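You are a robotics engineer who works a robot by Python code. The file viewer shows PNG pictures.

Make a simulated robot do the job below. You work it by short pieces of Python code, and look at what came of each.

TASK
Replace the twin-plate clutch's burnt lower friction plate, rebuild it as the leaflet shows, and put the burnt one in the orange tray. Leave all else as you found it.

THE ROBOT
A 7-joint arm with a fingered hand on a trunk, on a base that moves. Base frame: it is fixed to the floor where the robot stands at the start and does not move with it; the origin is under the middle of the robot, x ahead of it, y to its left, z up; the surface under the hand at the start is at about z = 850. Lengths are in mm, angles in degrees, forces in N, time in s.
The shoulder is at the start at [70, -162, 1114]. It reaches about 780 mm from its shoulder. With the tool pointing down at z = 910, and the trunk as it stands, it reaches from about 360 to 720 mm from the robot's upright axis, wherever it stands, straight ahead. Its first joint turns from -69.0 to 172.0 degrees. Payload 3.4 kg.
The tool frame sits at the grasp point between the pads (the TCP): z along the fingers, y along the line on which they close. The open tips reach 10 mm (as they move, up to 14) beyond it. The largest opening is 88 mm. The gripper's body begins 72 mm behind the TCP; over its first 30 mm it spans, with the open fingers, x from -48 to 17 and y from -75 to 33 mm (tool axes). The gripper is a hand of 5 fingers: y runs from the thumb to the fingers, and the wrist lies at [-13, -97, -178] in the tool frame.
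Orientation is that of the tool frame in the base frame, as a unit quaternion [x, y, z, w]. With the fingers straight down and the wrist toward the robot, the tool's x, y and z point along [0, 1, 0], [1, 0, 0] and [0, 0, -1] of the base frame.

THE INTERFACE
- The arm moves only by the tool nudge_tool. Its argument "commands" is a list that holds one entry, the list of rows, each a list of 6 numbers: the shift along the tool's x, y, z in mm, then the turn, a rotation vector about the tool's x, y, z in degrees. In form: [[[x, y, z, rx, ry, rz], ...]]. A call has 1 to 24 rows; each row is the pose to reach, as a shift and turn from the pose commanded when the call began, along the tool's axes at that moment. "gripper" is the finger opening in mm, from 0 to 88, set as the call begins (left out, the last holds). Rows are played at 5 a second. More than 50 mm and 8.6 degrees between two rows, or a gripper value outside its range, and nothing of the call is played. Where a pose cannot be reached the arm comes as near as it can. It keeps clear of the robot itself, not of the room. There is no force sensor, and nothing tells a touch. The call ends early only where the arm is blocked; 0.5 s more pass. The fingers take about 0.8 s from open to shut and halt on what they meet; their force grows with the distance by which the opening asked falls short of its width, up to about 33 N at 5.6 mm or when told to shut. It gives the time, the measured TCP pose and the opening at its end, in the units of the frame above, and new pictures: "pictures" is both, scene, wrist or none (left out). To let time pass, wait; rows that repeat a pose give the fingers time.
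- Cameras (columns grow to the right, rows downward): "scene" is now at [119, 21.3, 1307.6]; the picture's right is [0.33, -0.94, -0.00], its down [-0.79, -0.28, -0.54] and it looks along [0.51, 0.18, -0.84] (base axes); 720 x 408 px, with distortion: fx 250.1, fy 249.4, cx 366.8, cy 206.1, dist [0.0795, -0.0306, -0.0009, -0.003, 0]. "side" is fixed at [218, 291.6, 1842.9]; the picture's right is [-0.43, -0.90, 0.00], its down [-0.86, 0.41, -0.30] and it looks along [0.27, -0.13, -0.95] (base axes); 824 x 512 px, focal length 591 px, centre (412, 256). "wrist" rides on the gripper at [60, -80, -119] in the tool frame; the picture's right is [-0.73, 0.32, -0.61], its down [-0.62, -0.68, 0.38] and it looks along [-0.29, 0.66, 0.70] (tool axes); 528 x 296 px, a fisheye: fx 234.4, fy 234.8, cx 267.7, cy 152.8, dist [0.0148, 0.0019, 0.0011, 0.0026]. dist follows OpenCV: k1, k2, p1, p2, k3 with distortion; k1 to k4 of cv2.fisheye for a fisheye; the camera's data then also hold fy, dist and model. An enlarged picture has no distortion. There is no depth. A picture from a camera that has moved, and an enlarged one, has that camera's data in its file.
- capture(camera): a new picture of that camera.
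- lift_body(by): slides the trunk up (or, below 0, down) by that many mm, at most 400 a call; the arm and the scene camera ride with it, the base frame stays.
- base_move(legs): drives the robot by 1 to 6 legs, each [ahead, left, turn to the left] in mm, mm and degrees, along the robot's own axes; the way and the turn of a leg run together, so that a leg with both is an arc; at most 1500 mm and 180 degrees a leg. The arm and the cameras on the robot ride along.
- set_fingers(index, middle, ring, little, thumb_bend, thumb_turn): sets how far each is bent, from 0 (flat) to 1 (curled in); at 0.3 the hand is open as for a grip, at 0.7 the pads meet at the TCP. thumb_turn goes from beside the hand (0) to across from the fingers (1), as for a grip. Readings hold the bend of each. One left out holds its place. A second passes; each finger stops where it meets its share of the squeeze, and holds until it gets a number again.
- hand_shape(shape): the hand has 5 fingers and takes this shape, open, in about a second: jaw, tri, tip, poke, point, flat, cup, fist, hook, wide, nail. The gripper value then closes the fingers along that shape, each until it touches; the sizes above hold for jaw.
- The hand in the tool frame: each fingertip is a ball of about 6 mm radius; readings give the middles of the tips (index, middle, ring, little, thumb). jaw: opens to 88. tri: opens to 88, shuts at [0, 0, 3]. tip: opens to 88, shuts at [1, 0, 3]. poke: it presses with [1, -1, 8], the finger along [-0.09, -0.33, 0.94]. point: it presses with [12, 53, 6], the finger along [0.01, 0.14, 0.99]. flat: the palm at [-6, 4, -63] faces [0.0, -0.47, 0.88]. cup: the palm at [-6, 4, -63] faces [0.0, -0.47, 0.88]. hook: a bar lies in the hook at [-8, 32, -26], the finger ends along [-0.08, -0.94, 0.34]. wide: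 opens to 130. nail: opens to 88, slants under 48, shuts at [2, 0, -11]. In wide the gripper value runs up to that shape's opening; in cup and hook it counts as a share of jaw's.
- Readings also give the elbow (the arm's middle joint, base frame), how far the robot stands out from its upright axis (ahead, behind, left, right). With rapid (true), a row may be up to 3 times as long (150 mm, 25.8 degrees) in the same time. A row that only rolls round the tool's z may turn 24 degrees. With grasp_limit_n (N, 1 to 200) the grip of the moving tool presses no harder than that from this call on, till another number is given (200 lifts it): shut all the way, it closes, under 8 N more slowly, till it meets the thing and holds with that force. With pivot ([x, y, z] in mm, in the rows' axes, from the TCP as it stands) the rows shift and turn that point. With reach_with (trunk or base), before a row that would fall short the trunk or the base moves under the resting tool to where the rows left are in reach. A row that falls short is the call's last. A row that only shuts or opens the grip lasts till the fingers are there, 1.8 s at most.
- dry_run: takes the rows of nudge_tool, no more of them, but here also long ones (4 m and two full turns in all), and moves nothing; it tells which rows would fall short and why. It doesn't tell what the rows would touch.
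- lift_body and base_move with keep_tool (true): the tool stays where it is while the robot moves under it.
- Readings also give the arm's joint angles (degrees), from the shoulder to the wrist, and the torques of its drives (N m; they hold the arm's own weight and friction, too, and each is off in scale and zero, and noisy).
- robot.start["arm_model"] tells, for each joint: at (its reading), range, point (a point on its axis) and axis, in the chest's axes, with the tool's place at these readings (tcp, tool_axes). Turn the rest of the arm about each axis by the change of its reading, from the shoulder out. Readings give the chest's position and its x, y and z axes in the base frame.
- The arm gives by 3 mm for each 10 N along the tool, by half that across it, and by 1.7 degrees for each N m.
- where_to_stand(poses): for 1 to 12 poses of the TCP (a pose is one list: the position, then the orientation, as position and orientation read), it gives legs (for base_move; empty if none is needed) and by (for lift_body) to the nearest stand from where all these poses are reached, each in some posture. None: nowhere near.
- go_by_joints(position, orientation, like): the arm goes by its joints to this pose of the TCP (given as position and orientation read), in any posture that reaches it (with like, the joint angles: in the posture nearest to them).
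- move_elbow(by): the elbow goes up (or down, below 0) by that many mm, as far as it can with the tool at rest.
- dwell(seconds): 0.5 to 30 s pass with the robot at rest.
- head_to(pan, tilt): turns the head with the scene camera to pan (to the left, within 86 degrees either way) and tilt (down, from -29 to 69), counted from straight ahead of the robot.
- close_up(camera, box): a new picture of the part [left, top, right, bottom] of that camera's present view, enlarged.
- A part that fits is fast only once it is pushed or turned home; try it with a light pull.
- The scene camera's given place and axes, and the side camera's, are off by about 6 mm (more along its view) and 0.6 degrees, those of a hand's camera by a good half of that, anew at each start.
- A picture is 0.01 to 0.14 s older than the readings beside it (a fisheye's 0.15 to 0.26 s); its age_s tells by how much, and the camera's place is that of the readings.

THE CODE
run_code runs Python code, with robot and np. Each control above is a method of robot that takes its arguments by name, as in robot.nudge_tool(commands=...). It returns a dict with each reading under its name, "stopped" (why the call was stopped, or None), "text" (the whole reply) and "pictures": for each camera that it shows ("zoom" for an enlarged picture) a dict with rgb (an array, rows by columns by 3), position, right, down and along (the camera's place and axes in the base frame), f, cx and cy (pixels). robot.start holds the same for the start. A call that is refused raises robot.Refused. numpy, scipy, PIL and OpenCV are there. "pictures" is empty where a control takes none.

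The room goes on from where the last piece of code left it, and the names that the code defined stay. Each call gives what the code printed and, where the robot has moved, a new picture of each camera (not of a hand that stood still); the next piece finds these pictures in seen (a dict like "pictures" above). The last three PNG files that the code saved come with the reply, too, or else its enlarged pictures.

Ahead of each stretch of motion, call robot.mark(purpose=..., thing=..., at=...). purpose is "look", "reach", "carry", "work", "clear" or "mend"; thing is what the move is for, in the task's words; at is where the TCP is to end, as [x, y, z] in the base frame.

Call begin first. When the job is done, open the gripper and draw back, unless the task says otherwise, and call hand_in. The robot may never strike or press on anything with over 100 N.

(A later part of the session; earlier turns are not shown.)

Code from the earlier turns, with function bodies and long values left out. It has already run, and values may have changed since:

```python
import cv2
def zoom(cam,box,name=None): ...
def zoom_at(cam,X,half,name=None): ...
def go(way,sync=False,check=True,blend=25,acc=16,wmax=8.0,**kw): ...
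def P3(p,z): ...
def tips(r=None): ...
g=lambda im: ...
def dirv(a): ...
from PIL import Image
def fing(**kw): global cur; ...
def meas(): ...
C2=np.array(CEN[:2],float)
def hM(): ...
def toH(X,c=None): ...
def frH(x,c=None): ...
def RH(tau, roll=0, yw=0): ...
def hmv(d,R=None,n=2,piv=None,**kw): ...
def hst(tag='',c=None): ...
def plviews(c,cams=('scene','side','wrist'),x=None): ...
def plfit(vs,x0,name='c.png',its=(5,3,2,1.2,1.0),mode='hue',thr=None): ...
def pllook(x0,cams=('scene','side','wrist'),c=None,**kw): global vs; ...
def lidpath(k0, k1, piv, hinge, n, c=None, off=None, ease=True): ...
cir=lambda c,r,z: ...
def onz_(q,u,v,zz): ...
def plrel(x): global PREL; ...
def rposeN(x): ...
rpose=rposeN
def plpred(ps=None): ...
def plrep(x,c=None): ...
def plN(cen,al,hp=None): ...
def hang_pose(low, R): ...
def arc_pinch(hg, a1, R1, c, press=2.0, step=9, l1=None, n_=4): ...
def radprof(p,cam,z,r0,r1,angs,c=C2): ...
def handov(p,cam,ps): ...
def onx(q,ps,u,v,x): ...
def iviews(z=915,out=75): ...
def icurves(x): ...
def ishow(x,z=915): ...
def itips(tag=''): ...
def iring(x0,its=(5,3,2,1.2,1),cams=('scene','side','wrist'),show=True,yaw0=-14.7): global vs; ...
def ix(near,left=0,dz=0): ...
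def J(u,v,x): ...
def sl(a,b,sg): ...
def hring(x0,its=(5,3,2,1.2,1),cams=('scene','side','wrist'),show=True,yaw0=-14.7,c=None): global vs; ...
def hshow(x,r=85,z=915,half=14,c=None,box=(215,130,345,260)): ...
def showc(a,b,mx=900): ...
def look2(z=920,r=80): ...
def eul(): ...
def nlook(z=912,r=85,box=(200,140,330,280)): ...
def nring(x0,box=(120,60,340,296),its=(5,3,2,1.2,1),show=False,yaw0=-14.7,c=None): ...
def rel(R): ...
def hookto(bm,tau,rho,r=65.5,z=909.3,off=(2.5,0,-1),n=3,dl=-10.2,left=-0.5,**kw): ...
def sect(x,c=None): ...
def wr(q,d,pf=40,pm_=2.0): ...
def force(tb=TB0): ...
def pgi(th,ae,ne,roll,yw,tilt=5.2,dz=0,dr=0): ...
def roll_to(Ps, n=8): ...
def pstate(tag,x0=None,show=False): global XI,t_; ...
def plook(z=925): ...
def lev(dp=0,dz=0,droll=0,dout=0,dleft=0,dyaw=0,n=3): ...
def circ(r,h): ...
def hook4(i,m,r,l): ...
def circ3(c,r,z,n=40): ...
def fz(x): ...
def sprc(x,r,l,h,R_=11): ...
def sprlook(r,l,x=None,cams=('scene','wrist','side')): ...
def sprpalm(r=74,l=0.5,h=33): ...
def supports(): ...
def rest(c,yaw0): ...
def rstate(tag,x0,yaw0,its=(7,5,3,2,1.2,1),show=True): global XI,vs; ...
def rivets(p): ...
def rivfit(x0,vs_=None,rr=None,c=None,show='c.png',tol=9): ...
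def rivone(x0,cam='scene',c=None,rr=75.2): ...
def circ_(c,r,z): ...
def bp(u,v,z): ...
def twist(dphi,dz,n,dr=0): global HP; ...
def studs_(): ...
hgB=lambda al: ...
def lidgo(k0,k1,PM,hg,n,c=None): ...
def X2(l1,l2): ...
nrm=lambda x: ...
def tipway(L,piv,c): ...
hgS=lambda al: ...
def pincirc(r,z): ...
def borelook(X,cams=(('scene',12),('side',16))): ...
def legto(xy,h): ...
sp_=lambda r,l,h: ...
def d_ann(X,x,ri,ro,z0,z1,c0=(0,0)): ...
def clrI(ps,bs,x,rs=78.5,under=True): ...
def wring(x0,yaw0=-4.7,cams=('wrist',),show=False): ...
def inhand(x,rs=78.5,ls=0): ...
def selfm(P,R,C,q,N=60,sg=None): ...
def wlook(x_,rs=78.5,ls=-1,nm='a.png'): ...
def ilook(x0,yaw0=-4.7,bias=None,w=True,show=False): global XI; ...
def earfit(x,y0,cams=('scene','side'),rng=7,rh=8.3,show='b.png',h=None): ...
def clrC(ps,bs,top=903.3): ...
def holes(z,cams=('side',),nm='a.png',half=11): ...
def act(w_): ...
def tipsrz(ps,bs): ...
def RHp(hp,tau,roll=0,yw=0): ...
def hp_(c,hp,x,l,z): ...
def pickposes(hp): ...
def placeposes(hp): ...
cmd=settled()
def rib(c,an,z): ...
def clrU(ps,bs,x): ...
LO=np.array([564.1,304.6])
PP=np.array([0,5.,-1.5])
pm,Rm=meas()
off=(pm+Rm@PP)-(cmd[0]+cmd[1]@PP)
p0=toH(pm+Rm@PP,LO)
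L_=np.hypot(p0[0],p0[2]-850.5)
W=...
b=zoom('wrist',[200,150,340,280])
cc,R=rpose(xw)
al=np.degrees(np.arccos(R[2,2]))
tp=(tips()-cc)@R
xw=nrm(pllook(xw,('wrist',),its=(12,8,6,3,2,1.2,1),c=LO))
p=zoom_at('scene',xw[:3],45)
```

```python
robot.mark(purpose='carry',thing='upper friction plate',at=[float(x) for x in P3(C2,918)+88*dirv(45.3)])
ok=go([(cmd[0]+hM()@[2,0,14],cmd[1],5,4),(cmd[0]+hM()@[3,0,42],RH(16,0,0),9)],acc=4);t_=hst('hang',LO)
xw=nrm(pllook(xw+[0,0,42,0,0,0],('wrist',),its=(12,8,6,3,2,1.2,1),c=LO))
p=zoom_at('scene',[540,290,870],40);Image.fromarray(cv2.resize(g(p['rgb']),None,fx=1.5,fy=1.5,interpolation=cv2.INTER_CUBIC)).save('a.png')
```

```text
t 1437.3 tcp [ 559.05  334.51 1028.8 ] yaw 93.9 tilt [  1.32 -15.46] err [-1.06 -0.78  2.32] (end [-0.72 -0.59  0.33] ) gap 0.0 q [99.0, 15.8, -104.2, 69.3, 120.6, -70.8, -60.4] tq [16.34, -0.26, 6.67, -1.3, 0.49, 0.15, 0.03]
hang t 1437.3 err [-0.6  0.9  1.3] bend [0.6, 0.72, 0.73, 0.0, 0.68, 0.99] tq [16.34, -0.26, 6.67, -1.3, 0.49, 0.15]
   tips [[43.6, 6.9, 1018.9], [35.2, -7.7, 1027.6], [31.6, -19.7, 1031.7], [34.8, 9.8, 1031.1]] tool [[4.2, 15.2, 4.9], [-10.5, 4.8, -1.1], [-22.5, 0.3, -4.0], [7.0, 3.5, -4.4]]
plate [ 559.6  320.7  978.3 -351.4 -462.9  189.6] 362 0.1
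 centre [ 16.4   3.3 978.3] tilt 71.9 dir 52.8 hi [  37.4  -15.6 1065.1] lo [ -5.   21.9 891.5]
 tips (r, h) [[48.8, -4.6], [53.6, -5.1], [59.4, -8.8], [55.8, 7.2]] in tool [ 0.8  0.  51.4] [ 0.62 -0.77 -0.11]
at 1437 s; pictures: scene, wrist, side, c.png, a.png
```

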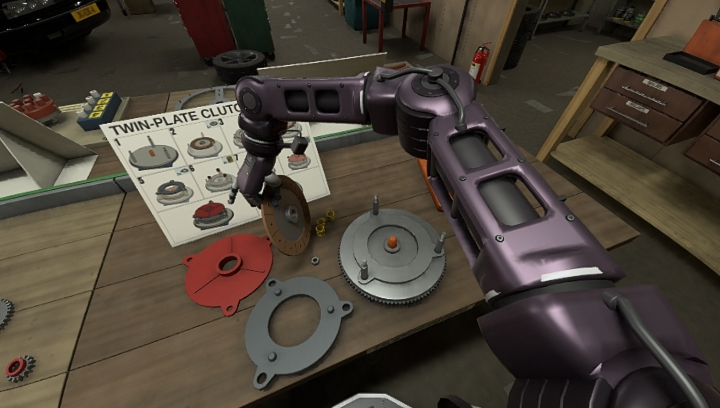

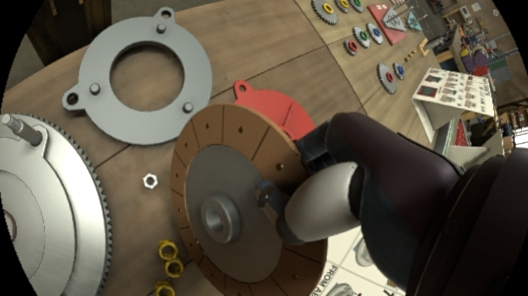

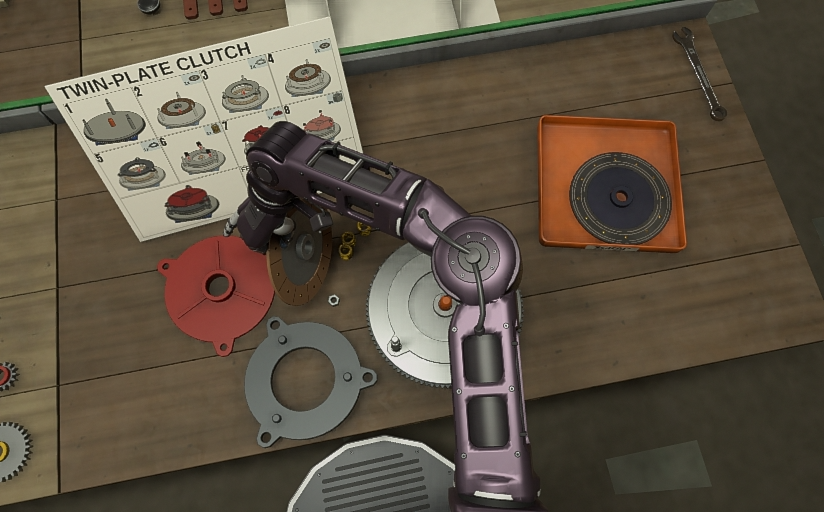

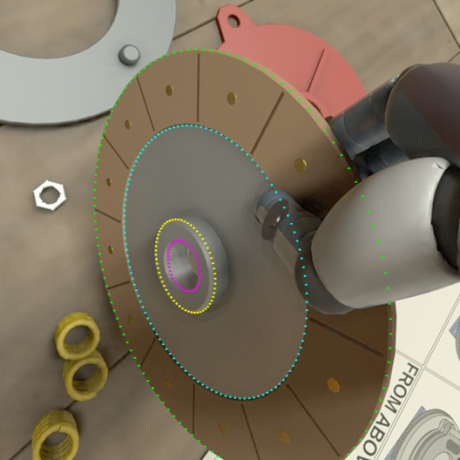

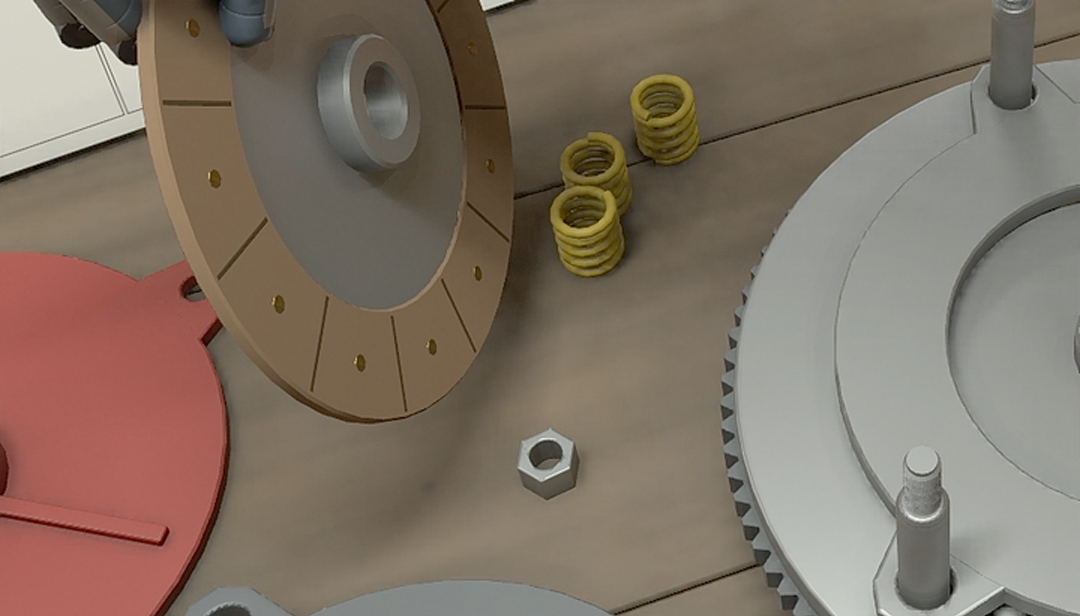

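```python
robot.mark(purpose='mend',thing='upper friction plate (square it in the pinch)',at=[float(x) for x in cmd[0]+[10,26,-42]])
ok=go([(cmd[0]+[8,20,-22],cmd[1],10,8),(cmd[0]+[10,25,-42.5],cmd[1],4)],acc=4);t_=hst('stand',LO)
cur=robot.nudge_tool(commands=[[[0]*6]*2],grasp_limit_n=16);t_=hst('limit',LO)
xw=nrm(pllook(xw+[10,25,-41,0,0,0],('wrist',),its=(12,8,6,3,2,1.2,1),c=LO))
```

```text
t 1439.3 tcp [569.46 359.99 987.89] yaw 93.9 tilt [  1.31 -15.46] err [-0.66 -0.3   3.92] (end [-1.52  0.51  4.13] ) gap 0.0 q [94.0, 10.6, -104.3, 64.0, 118.0, -68.1, -60.9] tq [14.88, 0.06, 5.36, -0.63, 0.31, -0.05, 0.03]
stand t 1439.3 err [0.2 1.1 4. ] bend [0.6, 0.72, 0.73, 0.0, 0.68, 0.99] tq [14.88, 0.06, 5.36, -0.63, 0.31, -0.05]
   tips [[68.6, -4.7, 979.1], [60.2, -19.3, 987.8], [56.7, -31.3, 991.9], [60.7, -1.7, 992.8]] tool [[4.2, 15.2, 4.9], [-10.5, 4.8, -1.1], [-22.5, 0.3, -4.0], [7.1, 3.9, -6.1]]
limit t 1440.1 err [0.4 1.2 4.4] bend [0.6, 0.72, 0.73, 0.0, 0.67, 0.97] tq [14.47, -0.92, 4.66, -1.08, 0.45, -0.04]
   tips [[67.2, -4.2, 980.3], [60.7, -15.5, 988.9], [57.0, -31.2, 992.2], [61.3, 1.1, 993.0]] tool [[4.5, 13.4, 4.5], [-6.8, 4.8, -1.9], [-22.5, 0.3, -4.0], [9.8, 4.2, -6.1]]
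plate [ 566.5  345.3  939.9  -97.5 -100.9   45.4] 348 0.1
 centre [ 40.4  -5.2 939.9] tilt 72.1 dir 46.0 hi [  59.3  -26.  1026.7] lo [ 21.9  15.8 853. ]
 tips (r, h) [[48.4, -3.9], [53.8, -5.1], [59.3, -12.8], [56.9, 7.6]] in tool [ 3.6 -1.2 50.8] [ 0.71 -0.7  -0.12]
at 1440 s; pictures: scene, wrist, side, c.png
```

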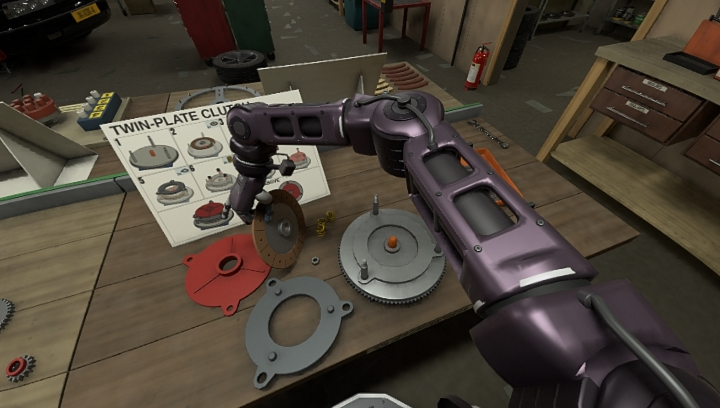

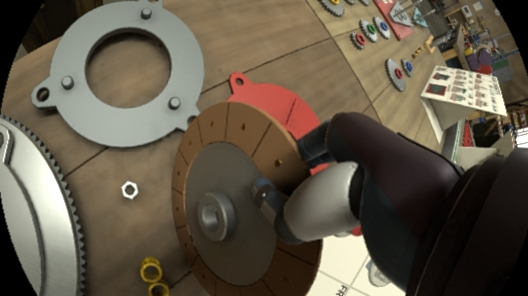

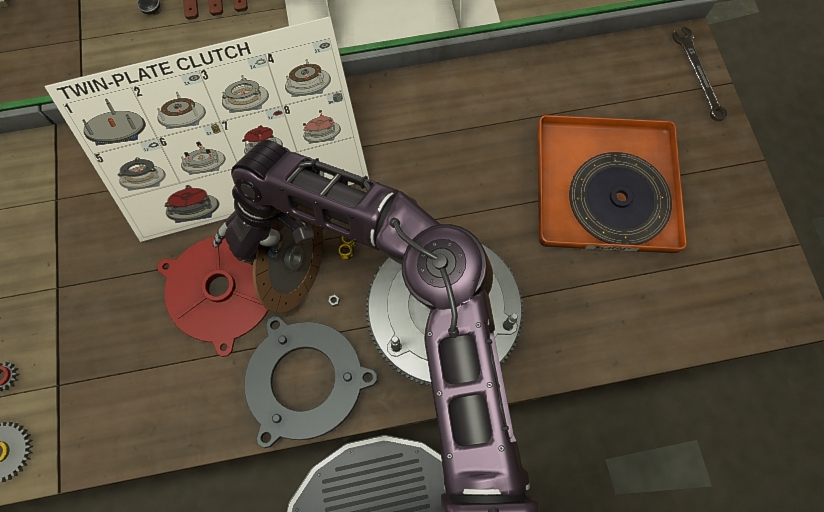

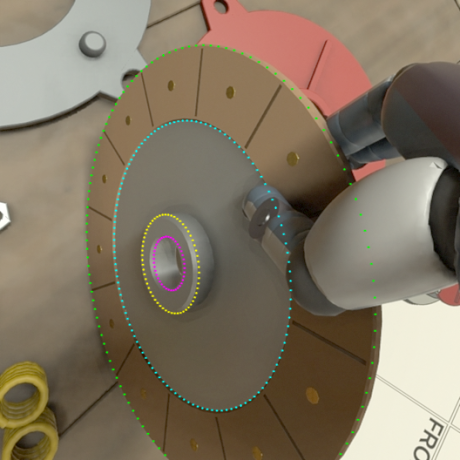

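```python
fing(index=0.785,middle=0.73,ring=0.69,thumb_bend=0.44,thumb_turn=1.0)
best=None
for hp in (55,70,85):
    v_=plviews(xw[:3],('wrist',),xw);x_,n_,e_=plfit(v_,plN(xw[:3]+[0,-4,-2],73,hp=hp),its=(16,12,8,6,3,2,1.2,1),name=None)
    if best is None or n_>best[1]: best=(x_,n_)
xw=nrm(pllook(nrm(best[0]),('wrist',),its=(6,3,2,1.2,1),c=LO));t_=hst('loose',LO)
p=zoom_at('scene',xw[:3],45);Image.fromarray(cv2.resize(g(p['rgb']),None,fx=1.5,fy=1.5,interpolation=cv2.INTER_CUBIC)).save('a.png')
```

```text
1441.4 bend [0.57, 0.72, 0.69, 0.0, 0.5, 0.99] tips [[4.9, 19.8, 5.1], [-10.1, 4.1, -0.8], [-22.8, 7.6, -0.3], [2.6, -24.4, 0.8]] None
plate [  573.1   338.3   938.5 -1599.4 -1813.7   778.4] 347 0.1
 centre [ 33.  -11.3 938.5] tilt 72.2 dir 48.6 hi [  52.6  -31.3 1025.4] lo [ 13.1   8.4 851.6]
 tips (r, h) [[54.5, -9.6], [54.8, -7.6], [55.7, -18.8], [50.4, 21.5]] in tool [-2.3 -7.5 52.7] [ 0.68 -0.73 -0.11]
loose t 1441.4 err [-0.4  1.1  3.1] bend [0.57, 0.72, 0.69, 0.0, 0.5, 0.99] tq [14.55, -0.4, 4.79, -0.77, 0.37, -0.06]
   tips [[72.4, -4.0, 976.8], [58.9, -18.9, 986.8], [62.1, -31.6, 985.4], [31.0, -6.2, 993.0]] tool [[4.9, 19.8, 5.1], [-10.1, 4.1, -0.8], [-22.8, 7.6, -0.3], [2.6, -24.4, 0.8]]
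at 1441 s; pictures: scene, wrist, side, c.png, a.png
```

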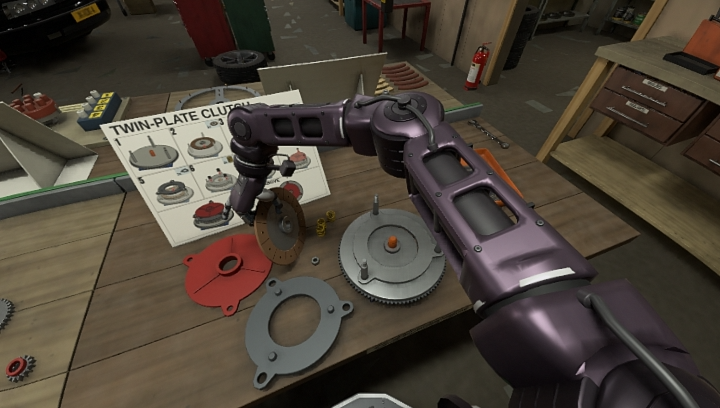

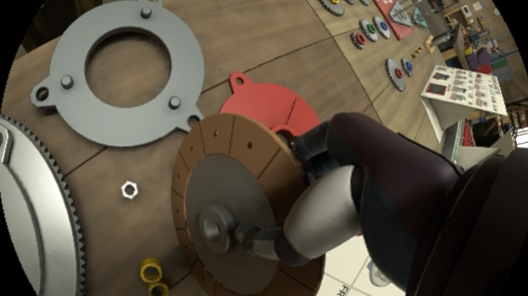

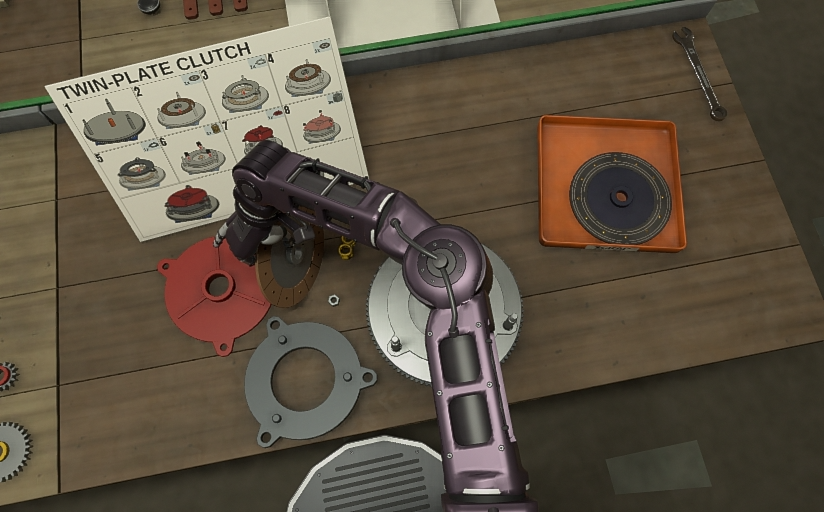

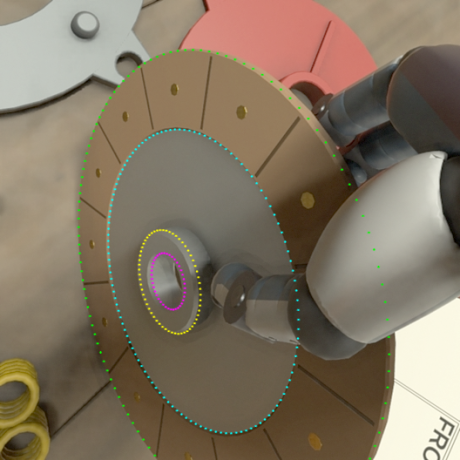

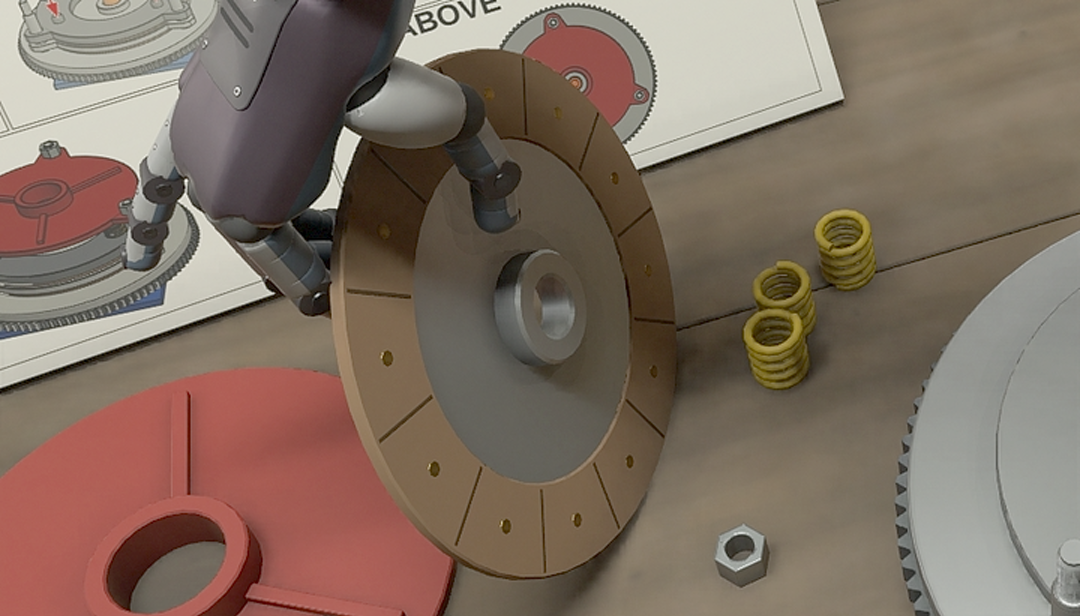

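```python
hmv([-1,-2,-3],RH(14,0,-18),n=5,piv=[-10,4,-1],grasp_limit_n=20)
fing(index=0.785,middle=0.73,ring=0.69,thumb_turn=1.0)
def plsearch(x0,hps,al,c=None):
    best=None;v_=plviews(np.array(x0)[:3],('wrist',),np.array(x0))
    for hp in hps:
        x_,n_,e_=plfit(v_,plN(np.array(x0)[:3],al,hp=hp),its=(16,12,8,6,3,2,1.2,1),name=None)
        if best is None or n_>best[1]: best=(x_,n_)
    return nrm(pllook(nrm(best[0]),('wrist',),its=(6,3,2,1.2,1),c=c))
xw=plsearch(xw+[-6,0,0,0,0,0],(50,65,80),74,LO);t_=hst('set',LO)
p=zoom_at('scene',xw[:3],45);Image.fromarray(cv2.resize(g(p['rgb']),None,fx=1.5,fy=1.5,interpolation=cv2.INTER_CUBIC)).save('a.png')
```

```text
1444.4 bend [0.79, 0.73, 0.69, 0.0, 0.5, 0.98] tips [[4.3, -9.4, -8.8], [-9.1, 0.7, -0.9], [-22.8, 7.6, -0.3], [3.4, -24.6, 1.4]] None
plate [  567.3   331.5   940.3 -2682.7 -3090.2   884.2] 349 0.14
 centre [ 26.6  -5.1 940.3] tilt 77.8 dir 49.0 hi [  40.3  -18.7 1029.6] lo [ 13.2   8.8 851.1]
 tips (r, h) [[58.9, -4.4], [49.7, -19.2], [49.0, -31.4], [47.7, 9.0]] in tool [ -5.4 -18.5  48.7] [ 0.44 -0.9   0.01]
set t 1444.4 err [-0.8  1.8  2.2] bend [0.79, 0.73, 0.69, 0.0, 0.5, 0.98] tq [14.64, 0.05, 5.35, -1.24, 0.23, 0.22]
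   tips [[51.3, -3.0, 993.9], [54.6, -18.2, 983.8], [56.5, -33.3, 981.5], [34.7, 1.6, 987.7]] tool [[4.3, -9.4, -8.8], [-9.1, 0.7, -0.9], [-22.8, 7.6, -0.3], [3.4, -24.6, 1.4]]
at 1444 s; pictures: scene, wrist, side, c.png, a.png
```

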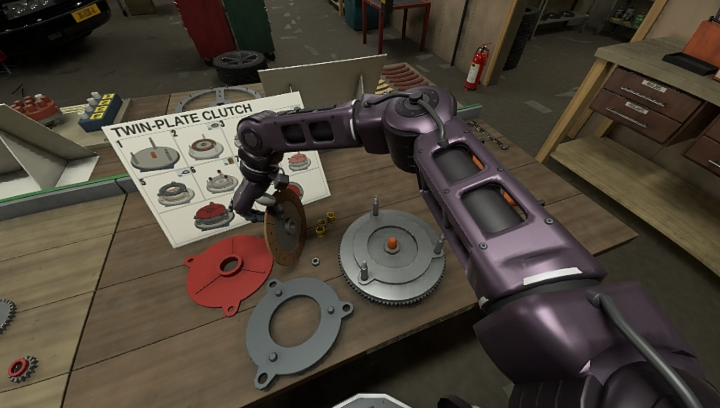

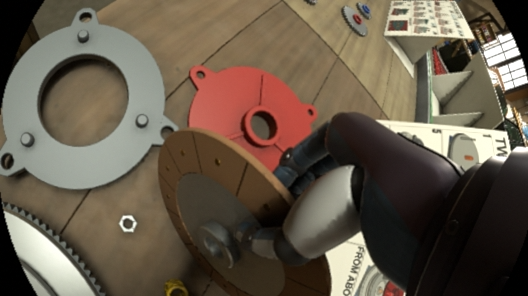

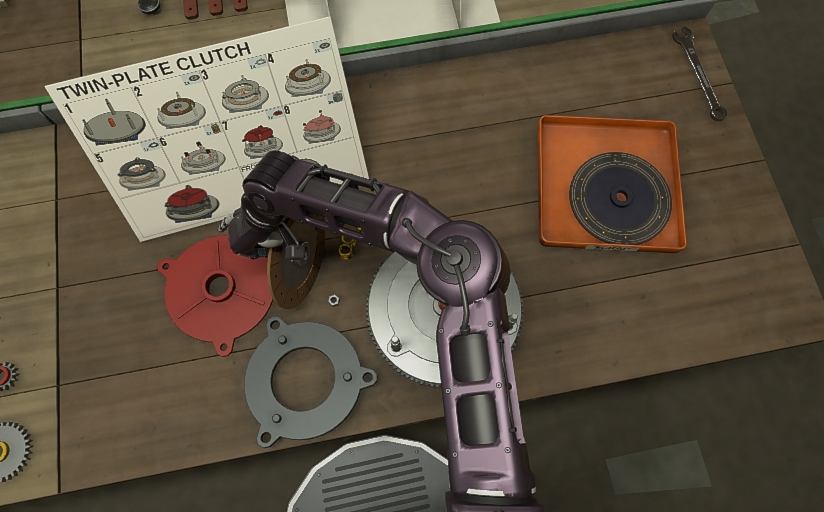

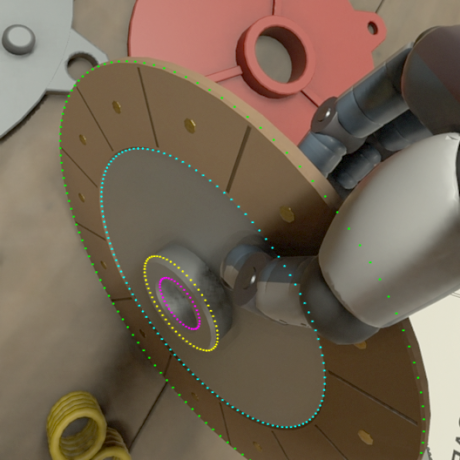

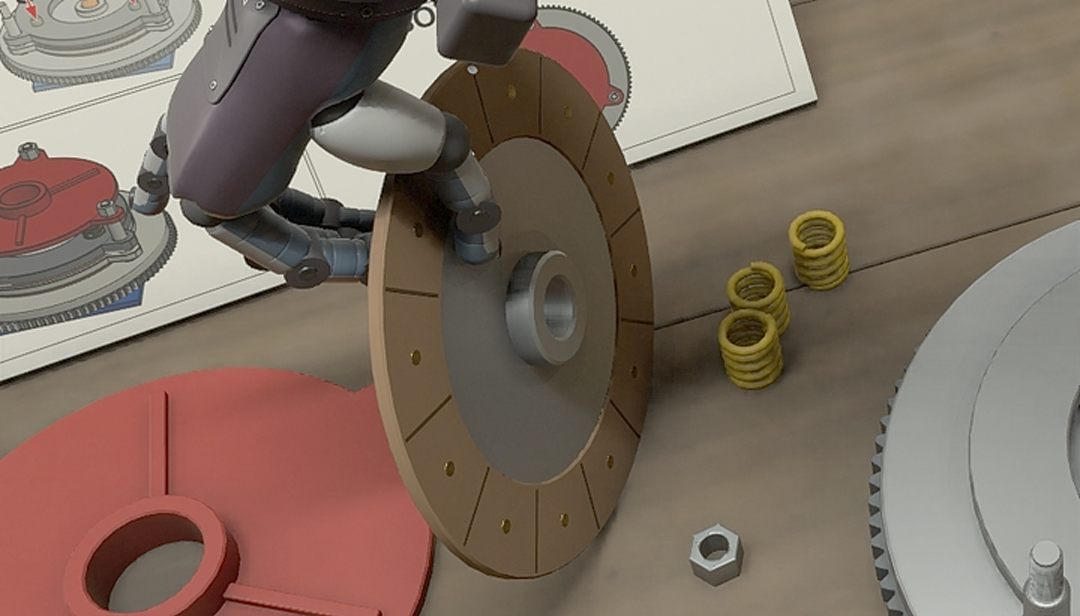

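```python
hmv([0,0,0],RH(14,0,-44),n=6,piv=[4,-14,-6],grasp_limit_n=20)
xw=plsearch(xw,(35,50),77,LO);t_=hst('square',LO)
cc,R=rpose(xw);assert abs((R[:,2]@meas()[1])[0])<0.25
fing(thumb_bend=0.95,thumb_turn=1.0)
cur=robot.dwell(seconds=0.8);t_=hst('pinch',LO)
xw=plsearch(xw,(25,40,55),74,LO)
p=zoom_at('scene',xw[:3],45);Image.fromarray(cv2.resize(g(p['rgb']),None,fx=1.5,fy=1.5,interpolation=cv2.INTER_CUBIC)).save('a.png')
```

```text
plate [568.9 333.  940.3  -1.   -1.2   0.4] 399 0.1
 centre [ 28.   -6.8 940.3] tilt 77.1 dir 49.2 hi [  42.3  -21.3 1029.3] lo [ 13.4   7.4 851.3]
 tips (r, h) [[55.9, -8.5], [47.1, -12.5], [47.4, -19.5], [49.2, 11.2]] in tool [-12.1 -10.9  46.3] [ 0.01 -1.    0.02]
square t 1446.2 err [-1.   1.7  1.7] bend [0.77, 0.73, 0.69, 0.0, 0.5, 0.99] tq [13.8, -0.49, 5.28, -1.3, 0.12, 0.23]
   tips [[54.8, -8.3, 990.0], [46.4, -20.3, 983.3], [41.6, -34.7, 981.1], [38.4, 4.3, 988.4]] tool [[5.4, -3.2, -6.9], [-9.1, 0.7, -0.9], [-22.8, 7.6, -0.3], [3.0, -22.8, -0.3]]
1447.5 bend [0.77, 0.73, 0.69, 0.0, 0.63, 1.0] tips [[3.8, -4.6, -6.8], [-9.1, 0.7, -0.9], [-22.8, 7.6, -0.3], [-6.2, -17.8, 2.8]] None
pinch t 1448.3 err [-1.3  2.1  1.3] bend [0.78, 0.73, 0.69, 0.0, 0.63, 0.98] tq [14.92, -0.17, 5.4, -1.27, 0.17, 0.42]
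   tips [[50.6, -5.3, 991.4], [46.1, -19.9, 982.9], [41.3, -34.3, 980.6], [38.9, 5.4, 983.0]] tool [[4.5, -8.1, -7.5], [-9.1, 0.7, -0.9], [-22.8, 7.6, -0.3], [4.1, -21.4, 4.5]]
plate [566.7 334.1 939.1 -29.  -44.7  14.6] 373 0.13
 centre [ 29.3  -4.7 939.1] tilt 74.7 dir 57.0 hi [  48.6  -19.1 1027.1] lo [ 10.2  10.  851. ]
 tips (r, h) [[56.4, -3.0], [48.3, -10.3], [50.1, -15.5], [45.0, 10.0]] in tool [ -9.8 -10.7  47.1] [-0.12 -0.99 -0.02]
at 1448 s; pictures: scene, wrist, side, c.png, a.png
```

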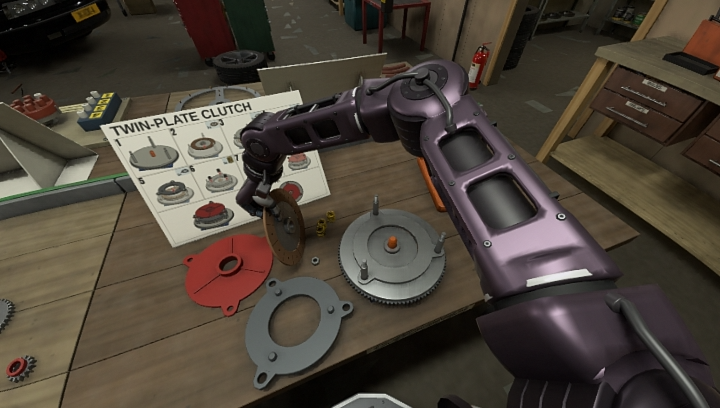

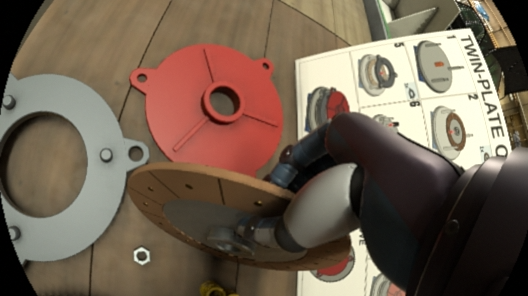

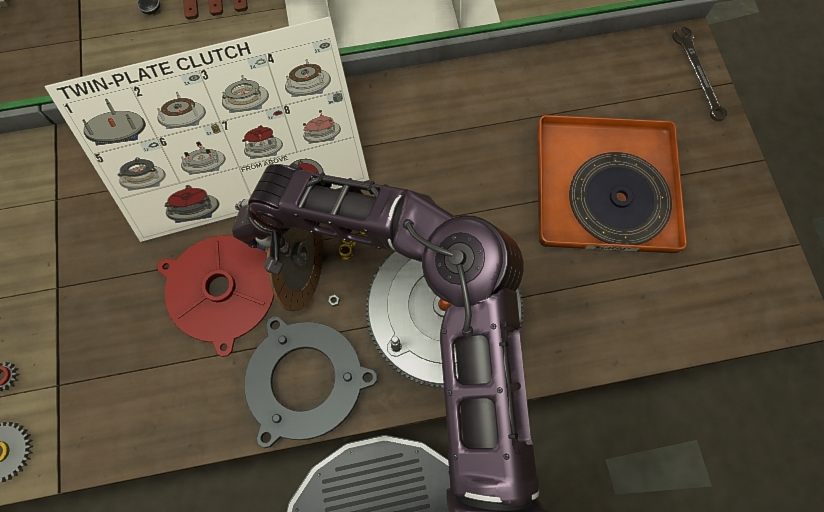

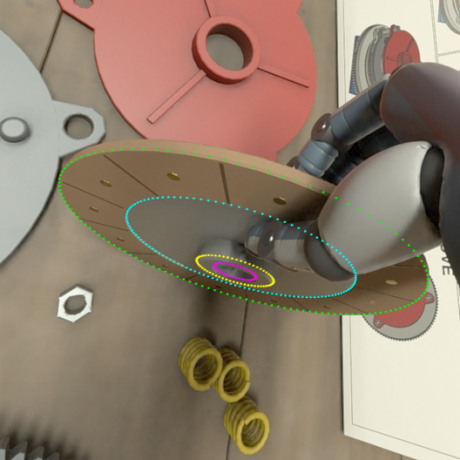

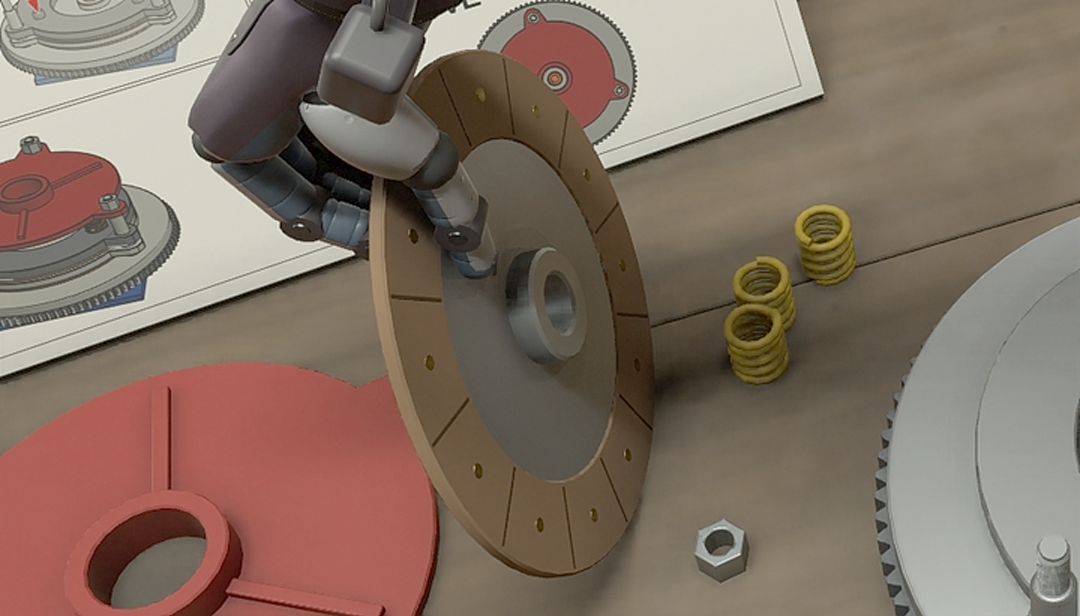

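```python
hmv([2,0,11],n=4);t_=hst('try',LO)
xw=plsearch(xw+[0,0,6,0,0,0],(45,60),76,LO)
p=zoom_at('scene',meas()[0]+[0,0,15],18);Image.fromarray(cv2.resize(g(p['rgb']),None,fx=1.5,fy=1.5,interpolation=cv2.INTER_CUBIC)).save('a.png')
b=zoom('wrist',[220,150,380,280]);Image.fromarray(cv2.resize(g(b['rgb']),None,fx=1.5,fy=1.5,interpolation=cv2.INTER_CUBIC)).save('b.png')
```

```text
try t 1449.6 err [-0.7  0.9  2.2] bend [0.79, 0.73, 0.69, 0.0, 0.62, 0.98] tq [16.63, 0.29, 7.0, -1.64, 0.29, 0.33]
   tips [[53.1, -6.1, 1005.0], [48.7, -21.1, 994.8], [43.9, -35.5, 992.6], [41.5, 4.2, 994.9]] tool [[4.7, -8.8, -9.1], [-9.1, 0.7, -0.9], [-22.8, 7.6, -0.3], [4.1, -21.4, 4.5]]
plate [  568.2   340.3   943.2 -7697.1 -8572.9  1407.1] 378 0.15
 centre [ 35.3  -6.5 943.2] tilt 83.0 dir 48.1 hi [  43.   -14.5 1033.8] lo [ 27.3   1.2 852.6]
 tips (r, h) [[64.2, -4.5], [53.6, -13.4], [54.1, -20.6], [52.3, 9.6]] in tool [-7.8 -6.  54. ] [ 0.03 -0.99  0.12]
at 1450 s; pictures: scene, wrist, side, c.png, a.png, b.png
```

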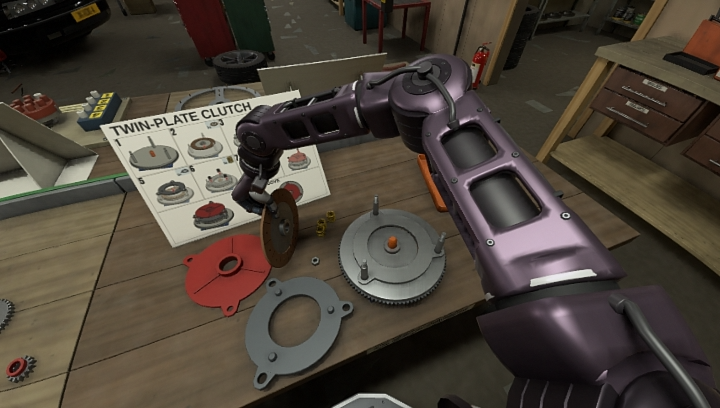

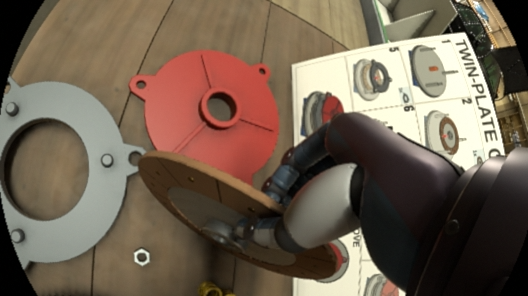

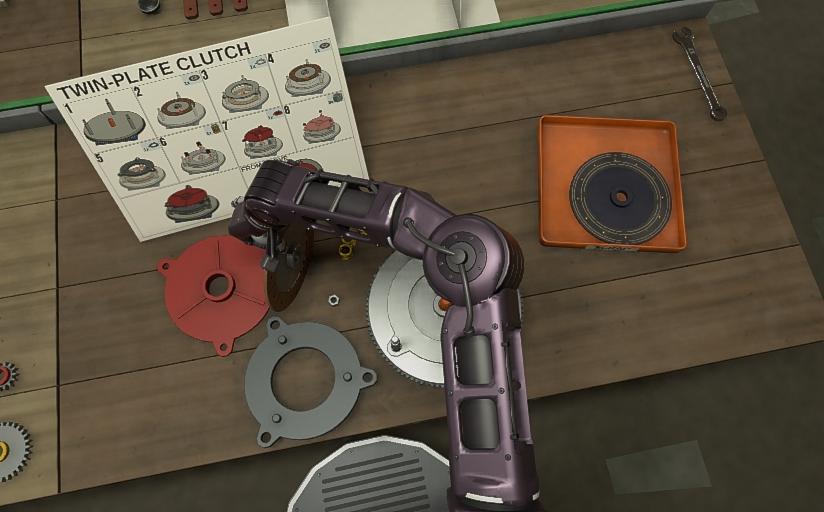

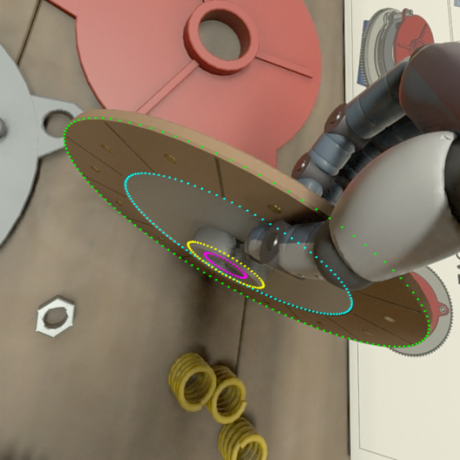

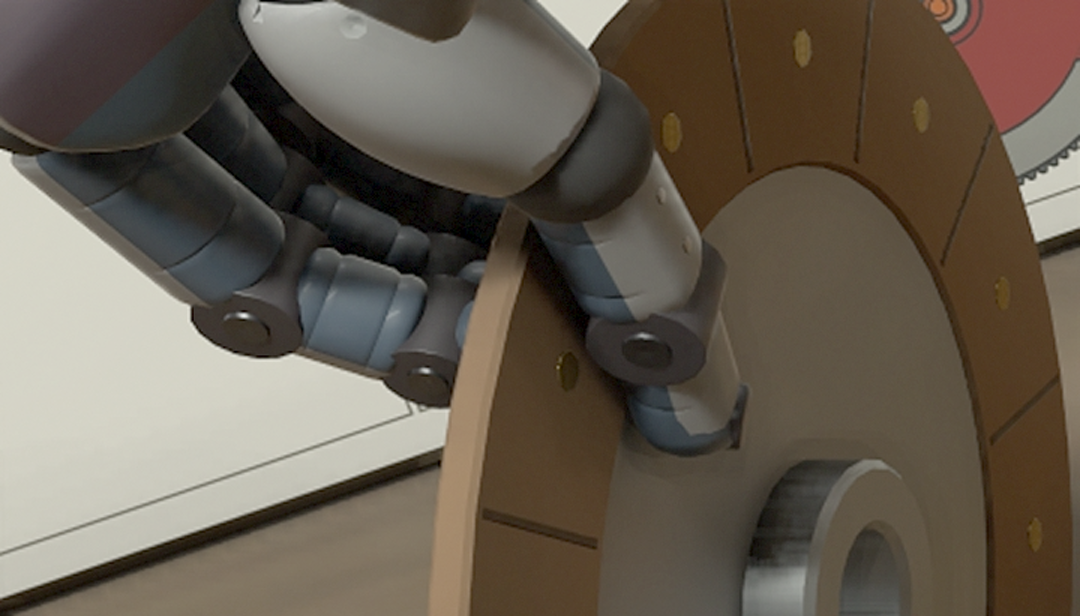

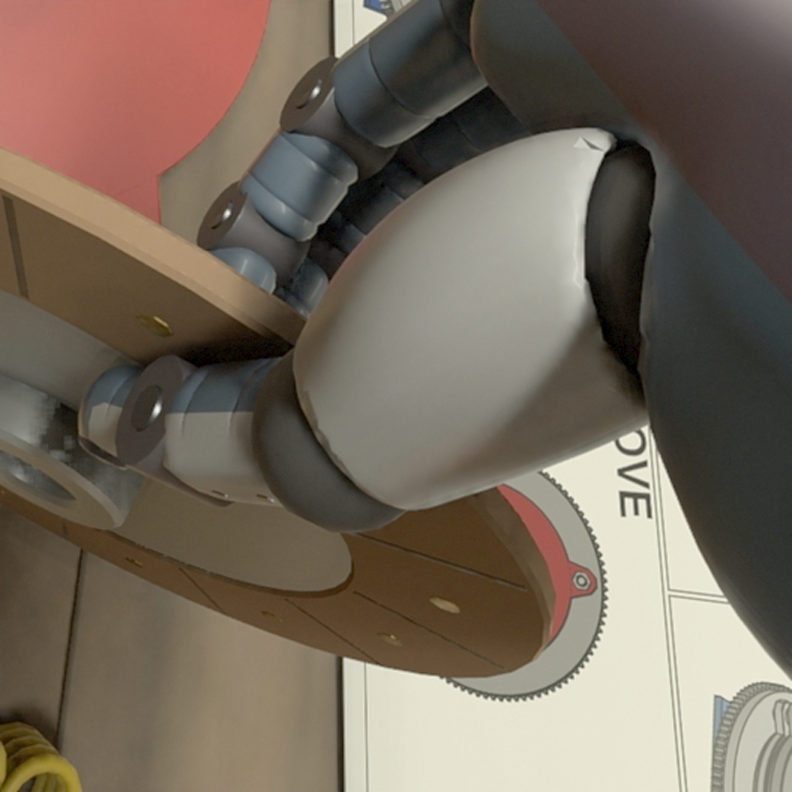

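```python
fing(middle=0.695,ring=0.66,thumb_turn=1.0)
hmv([4,-4,-2.0],n=2,grasp_limit_n=200);t_=hst('ready',LO)
fing(thumb_bend=0.95,thumb_turn=1.0)
cur=robot.dwell(seconds=0.8);t_=hst('pinch',LO)
xw=plsearch(xw+[3,3,-3,0,0,0],(20,35,50),76,LO)
p=zoom_at('scene',meas()[0]+[0,0,15],18);Image.fromarray(cv2.resize(g(p['rgb']),None,fx=1.5,fy=1.5,interpolation=cv2.INTER_CUBIC)).save('a.png')
b=zoom('wrist',[220,150,380,280]);Image.fromarray(cv2.resize(g(b['rgb']),None,fx=1.5,fy=1.5,interpolation=cv2.INTER_CUBIC)).save('b.png')
```

```text
1450.6 bend [0.78, 0.69, 0.66, 0.0, 0.64, 1.0] tips [[4.3, -6.6, -7.2], [-8.2, 7.1, 2.6], [-23.4, 10.4, 0.0], [-6.7, -17.4, 3.5]] None
ready t 1451.4 err [-0.3  1.   3.1] bend [0.78, 0.69, 0.66, 0.0, 0.64, 0.96] tq [15.19, 0.04, 5.57, -1.41, 0.18, 0.44]
   tips [[57.8, -10.8, 1003.6], [57.6, -28.1, 988.7], [49.8, -41.8, 990.4], [49.1, 1.2, 993.8]] tool [[4.4, -8.1, -9.0], [-8.2, 7.1, 2.6], [-23.4, 10.4, 0.0], [7.0, -19.9, 4.1]]
1452.7 bend [0.76, 0.69, 0.64, 0.0, 0.68, 1.0] tips [[4.0, -2.8, -5.0], [-8.2, 7.1, 2.6], [-22.5, 12.3, -0.2], [-8.7, -9.9, 2.5]] None
pinch t 1453.5 err [-0.9  1.9  1.9] bend [0.78, 0.69, 0.71, 0.0, 0.67, 0.92] tq [15.23, -0.86, 6.34, -1.83, 0.28, 0.66]
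   tips [[57.7, -11.7, 1001.4], [57.0, -27.2, 987.4], [46.3, -36.8, 991.3], [59.6, 3.3, 991.6]] tool [[3.5, -6.2, -8.4], [-8.2, 7.1, 2.6], [-22.5, 5.1, -0.8], [15.6, -12.6, 3.3]]
plate [   561.8    348.8    939.5 -14144.3 -13027.3   4566.4] 380 0.11
 centre [ 44.3  -0.8 939.5] tilt 76.6 dir 42.6 hi [  57.3  -17.4 1028.3] lo [ 30.9  15.5 850.7]
 tips (r, h) [[64.2, -2.2], [53.7, -16.7], [60.8, -16.6], [54.1, 5.8]] in tool [ 2.1 -7.8 55.8] [ 0.13 -0.99  0.01]
at 1454 s; pictures: scene, wrist, side, c.png, a.png, b.png
```

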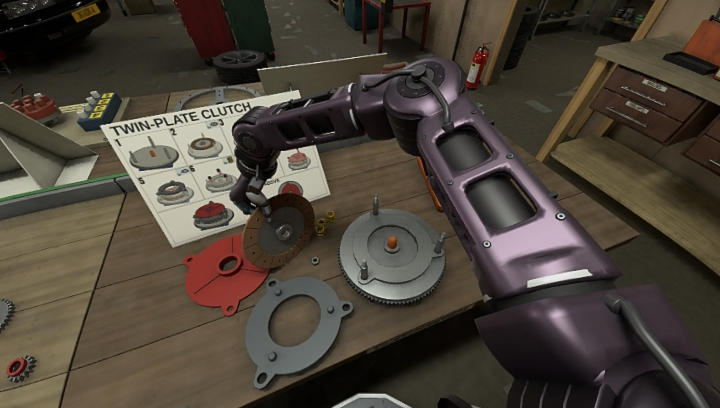

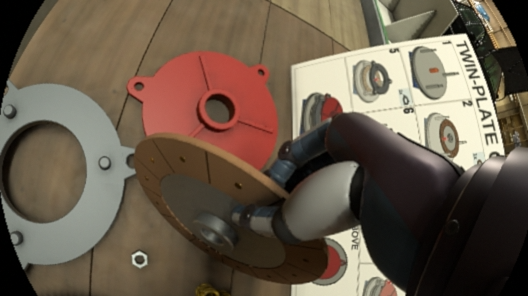

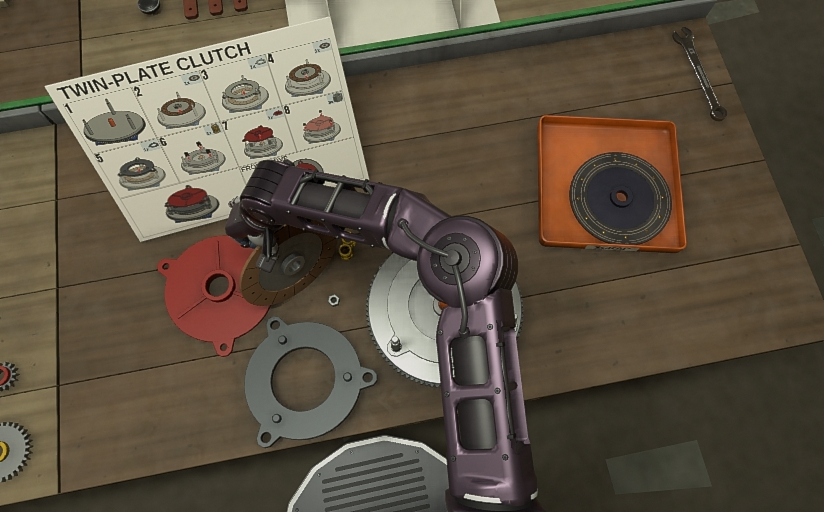

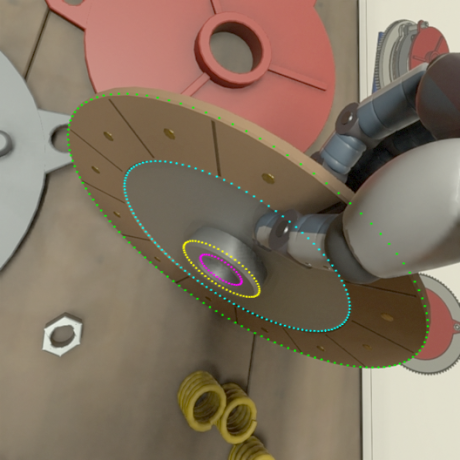

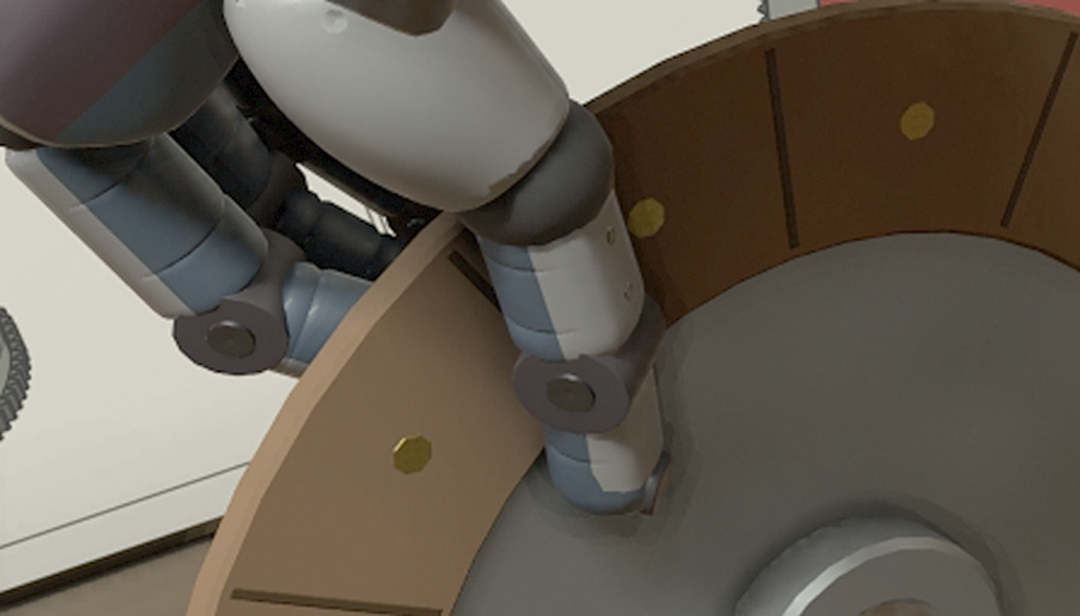

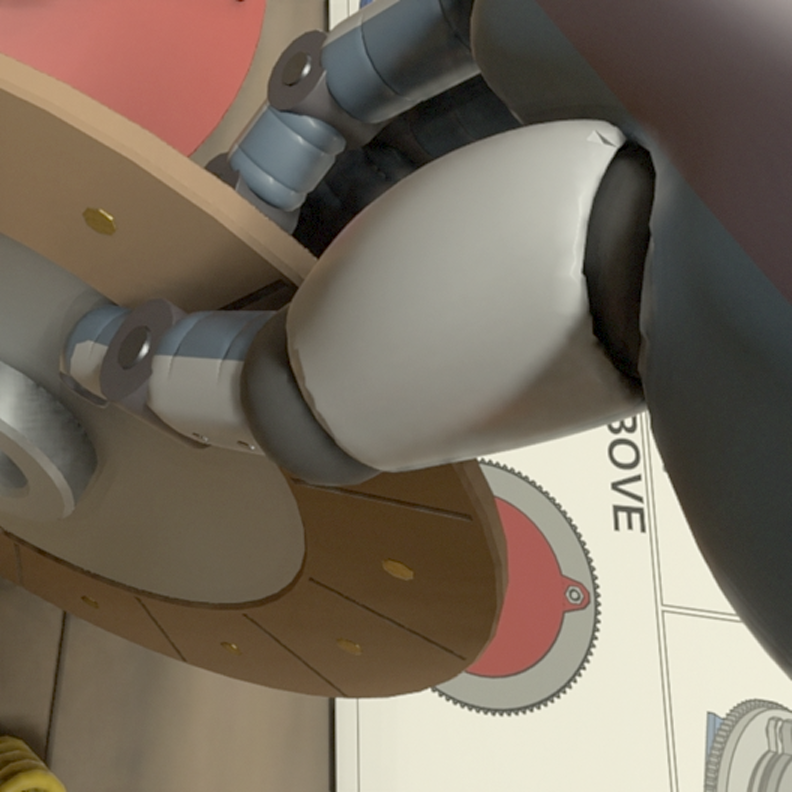

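```python
xw2=plsearch(xw,(-10,10,30,50,70),76,LO)
xs2=None
for hp in (0,20,40,60):
    v_=plviews(xw[:3],('scene','side'),xw);x_,n_,e_=plfit(v_,plN(xw[:3],76,hp=hp),its=(16,12,8,6,3,2,1.2,1),name=None);print(hp,n_,e_);plrep(nrm(x_),LO)
p=zoom_at('scene',xw[:3],45);Image.fromarray(cv2.resize(g(p['rgb']),None,fx=1.5,fy=1.5,interpolation=cv2.INTER_CUBIC)).save('a.png')
p=zoom_at('side',xw[:3],90);Image.fromarray(g(p['rgb'])).save('b.png')
```

```text
plate [ 561.8  348.8  939.5 -104.4  -96.1   33.7] 372 0.11
 centre [ 44.3  -0.8 939.5] tilt 76.6 dir 42.6 hi [  57.3  -17.4 1028.3] lo [ 30.9  15.5 850.7]
 tips (r, h) [[64.2, -2.2], [53.7, -16.7], [60.8, -16.6], [54.1, 5.9]] in tool [ 2.1 -7.7 55.8] [ 0.13 -0.99  0.01]
0 635 0.13276761110528534
 centre [ 43.1   2.6 944.1] tilt 77.8 dir 16.9 hi [  47.6  -16.2 1033.3] lo [ 39.   21.5 854.8]
 tips (r, h) [[60.7, -4.7], [49.7, -22.3], [54.7, -28.2], [49.8, 7.1]] in tool [  3.8 -12.   52.2] [ 0.54 -0.84 -0.01]
20 631 0.10498938976283427
 centre [ 43.1   2.6 944.1] tilt 77.8 dir 16.9 hi [  47.6  -16.2 1033.3] lo [ 39.   21.5 854.9]
 tips (r, h) [[60.6, -4.7], [49.7, -22.3], [54.7, -28.2], [49.8, 7.1]] in tool [  3.8 -12.   52.1] [ 0.54 -0.84 -0.01]
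40 639 0.13912855713915093
 centre [ 43.1   2.5 944. ] tilt 77.7 dir 16.9 hi [  47.6  -16.3 1033.2] lo [ 38.9  21.5 854.8]
 tips (r, h) [[60.7, -4.6], [49.8, -22.2], [54.8, -28.1], [49.8, 7.2]] in tool [  3.7 -11.9  52.2] [ 0.54 -0.84 -0.01]
60 640 0.10559661912080429
 centre [ 43.1   2.6 944. ] tilt 77.7 dir 16.9 hi [  47.6  -16.3 1033.3] lo [ 39.   21.5 854.8]
 tips (r, h) [[60.7, -4.7], [49.7, -22.2], [54.7, -28.2], [49.8, 7.2]] in tool [  3.8 -12.   52.2] [ 0.54 -0.84 -0.01]
at 1454 s; pictures: c.png, a.png, b.png
```

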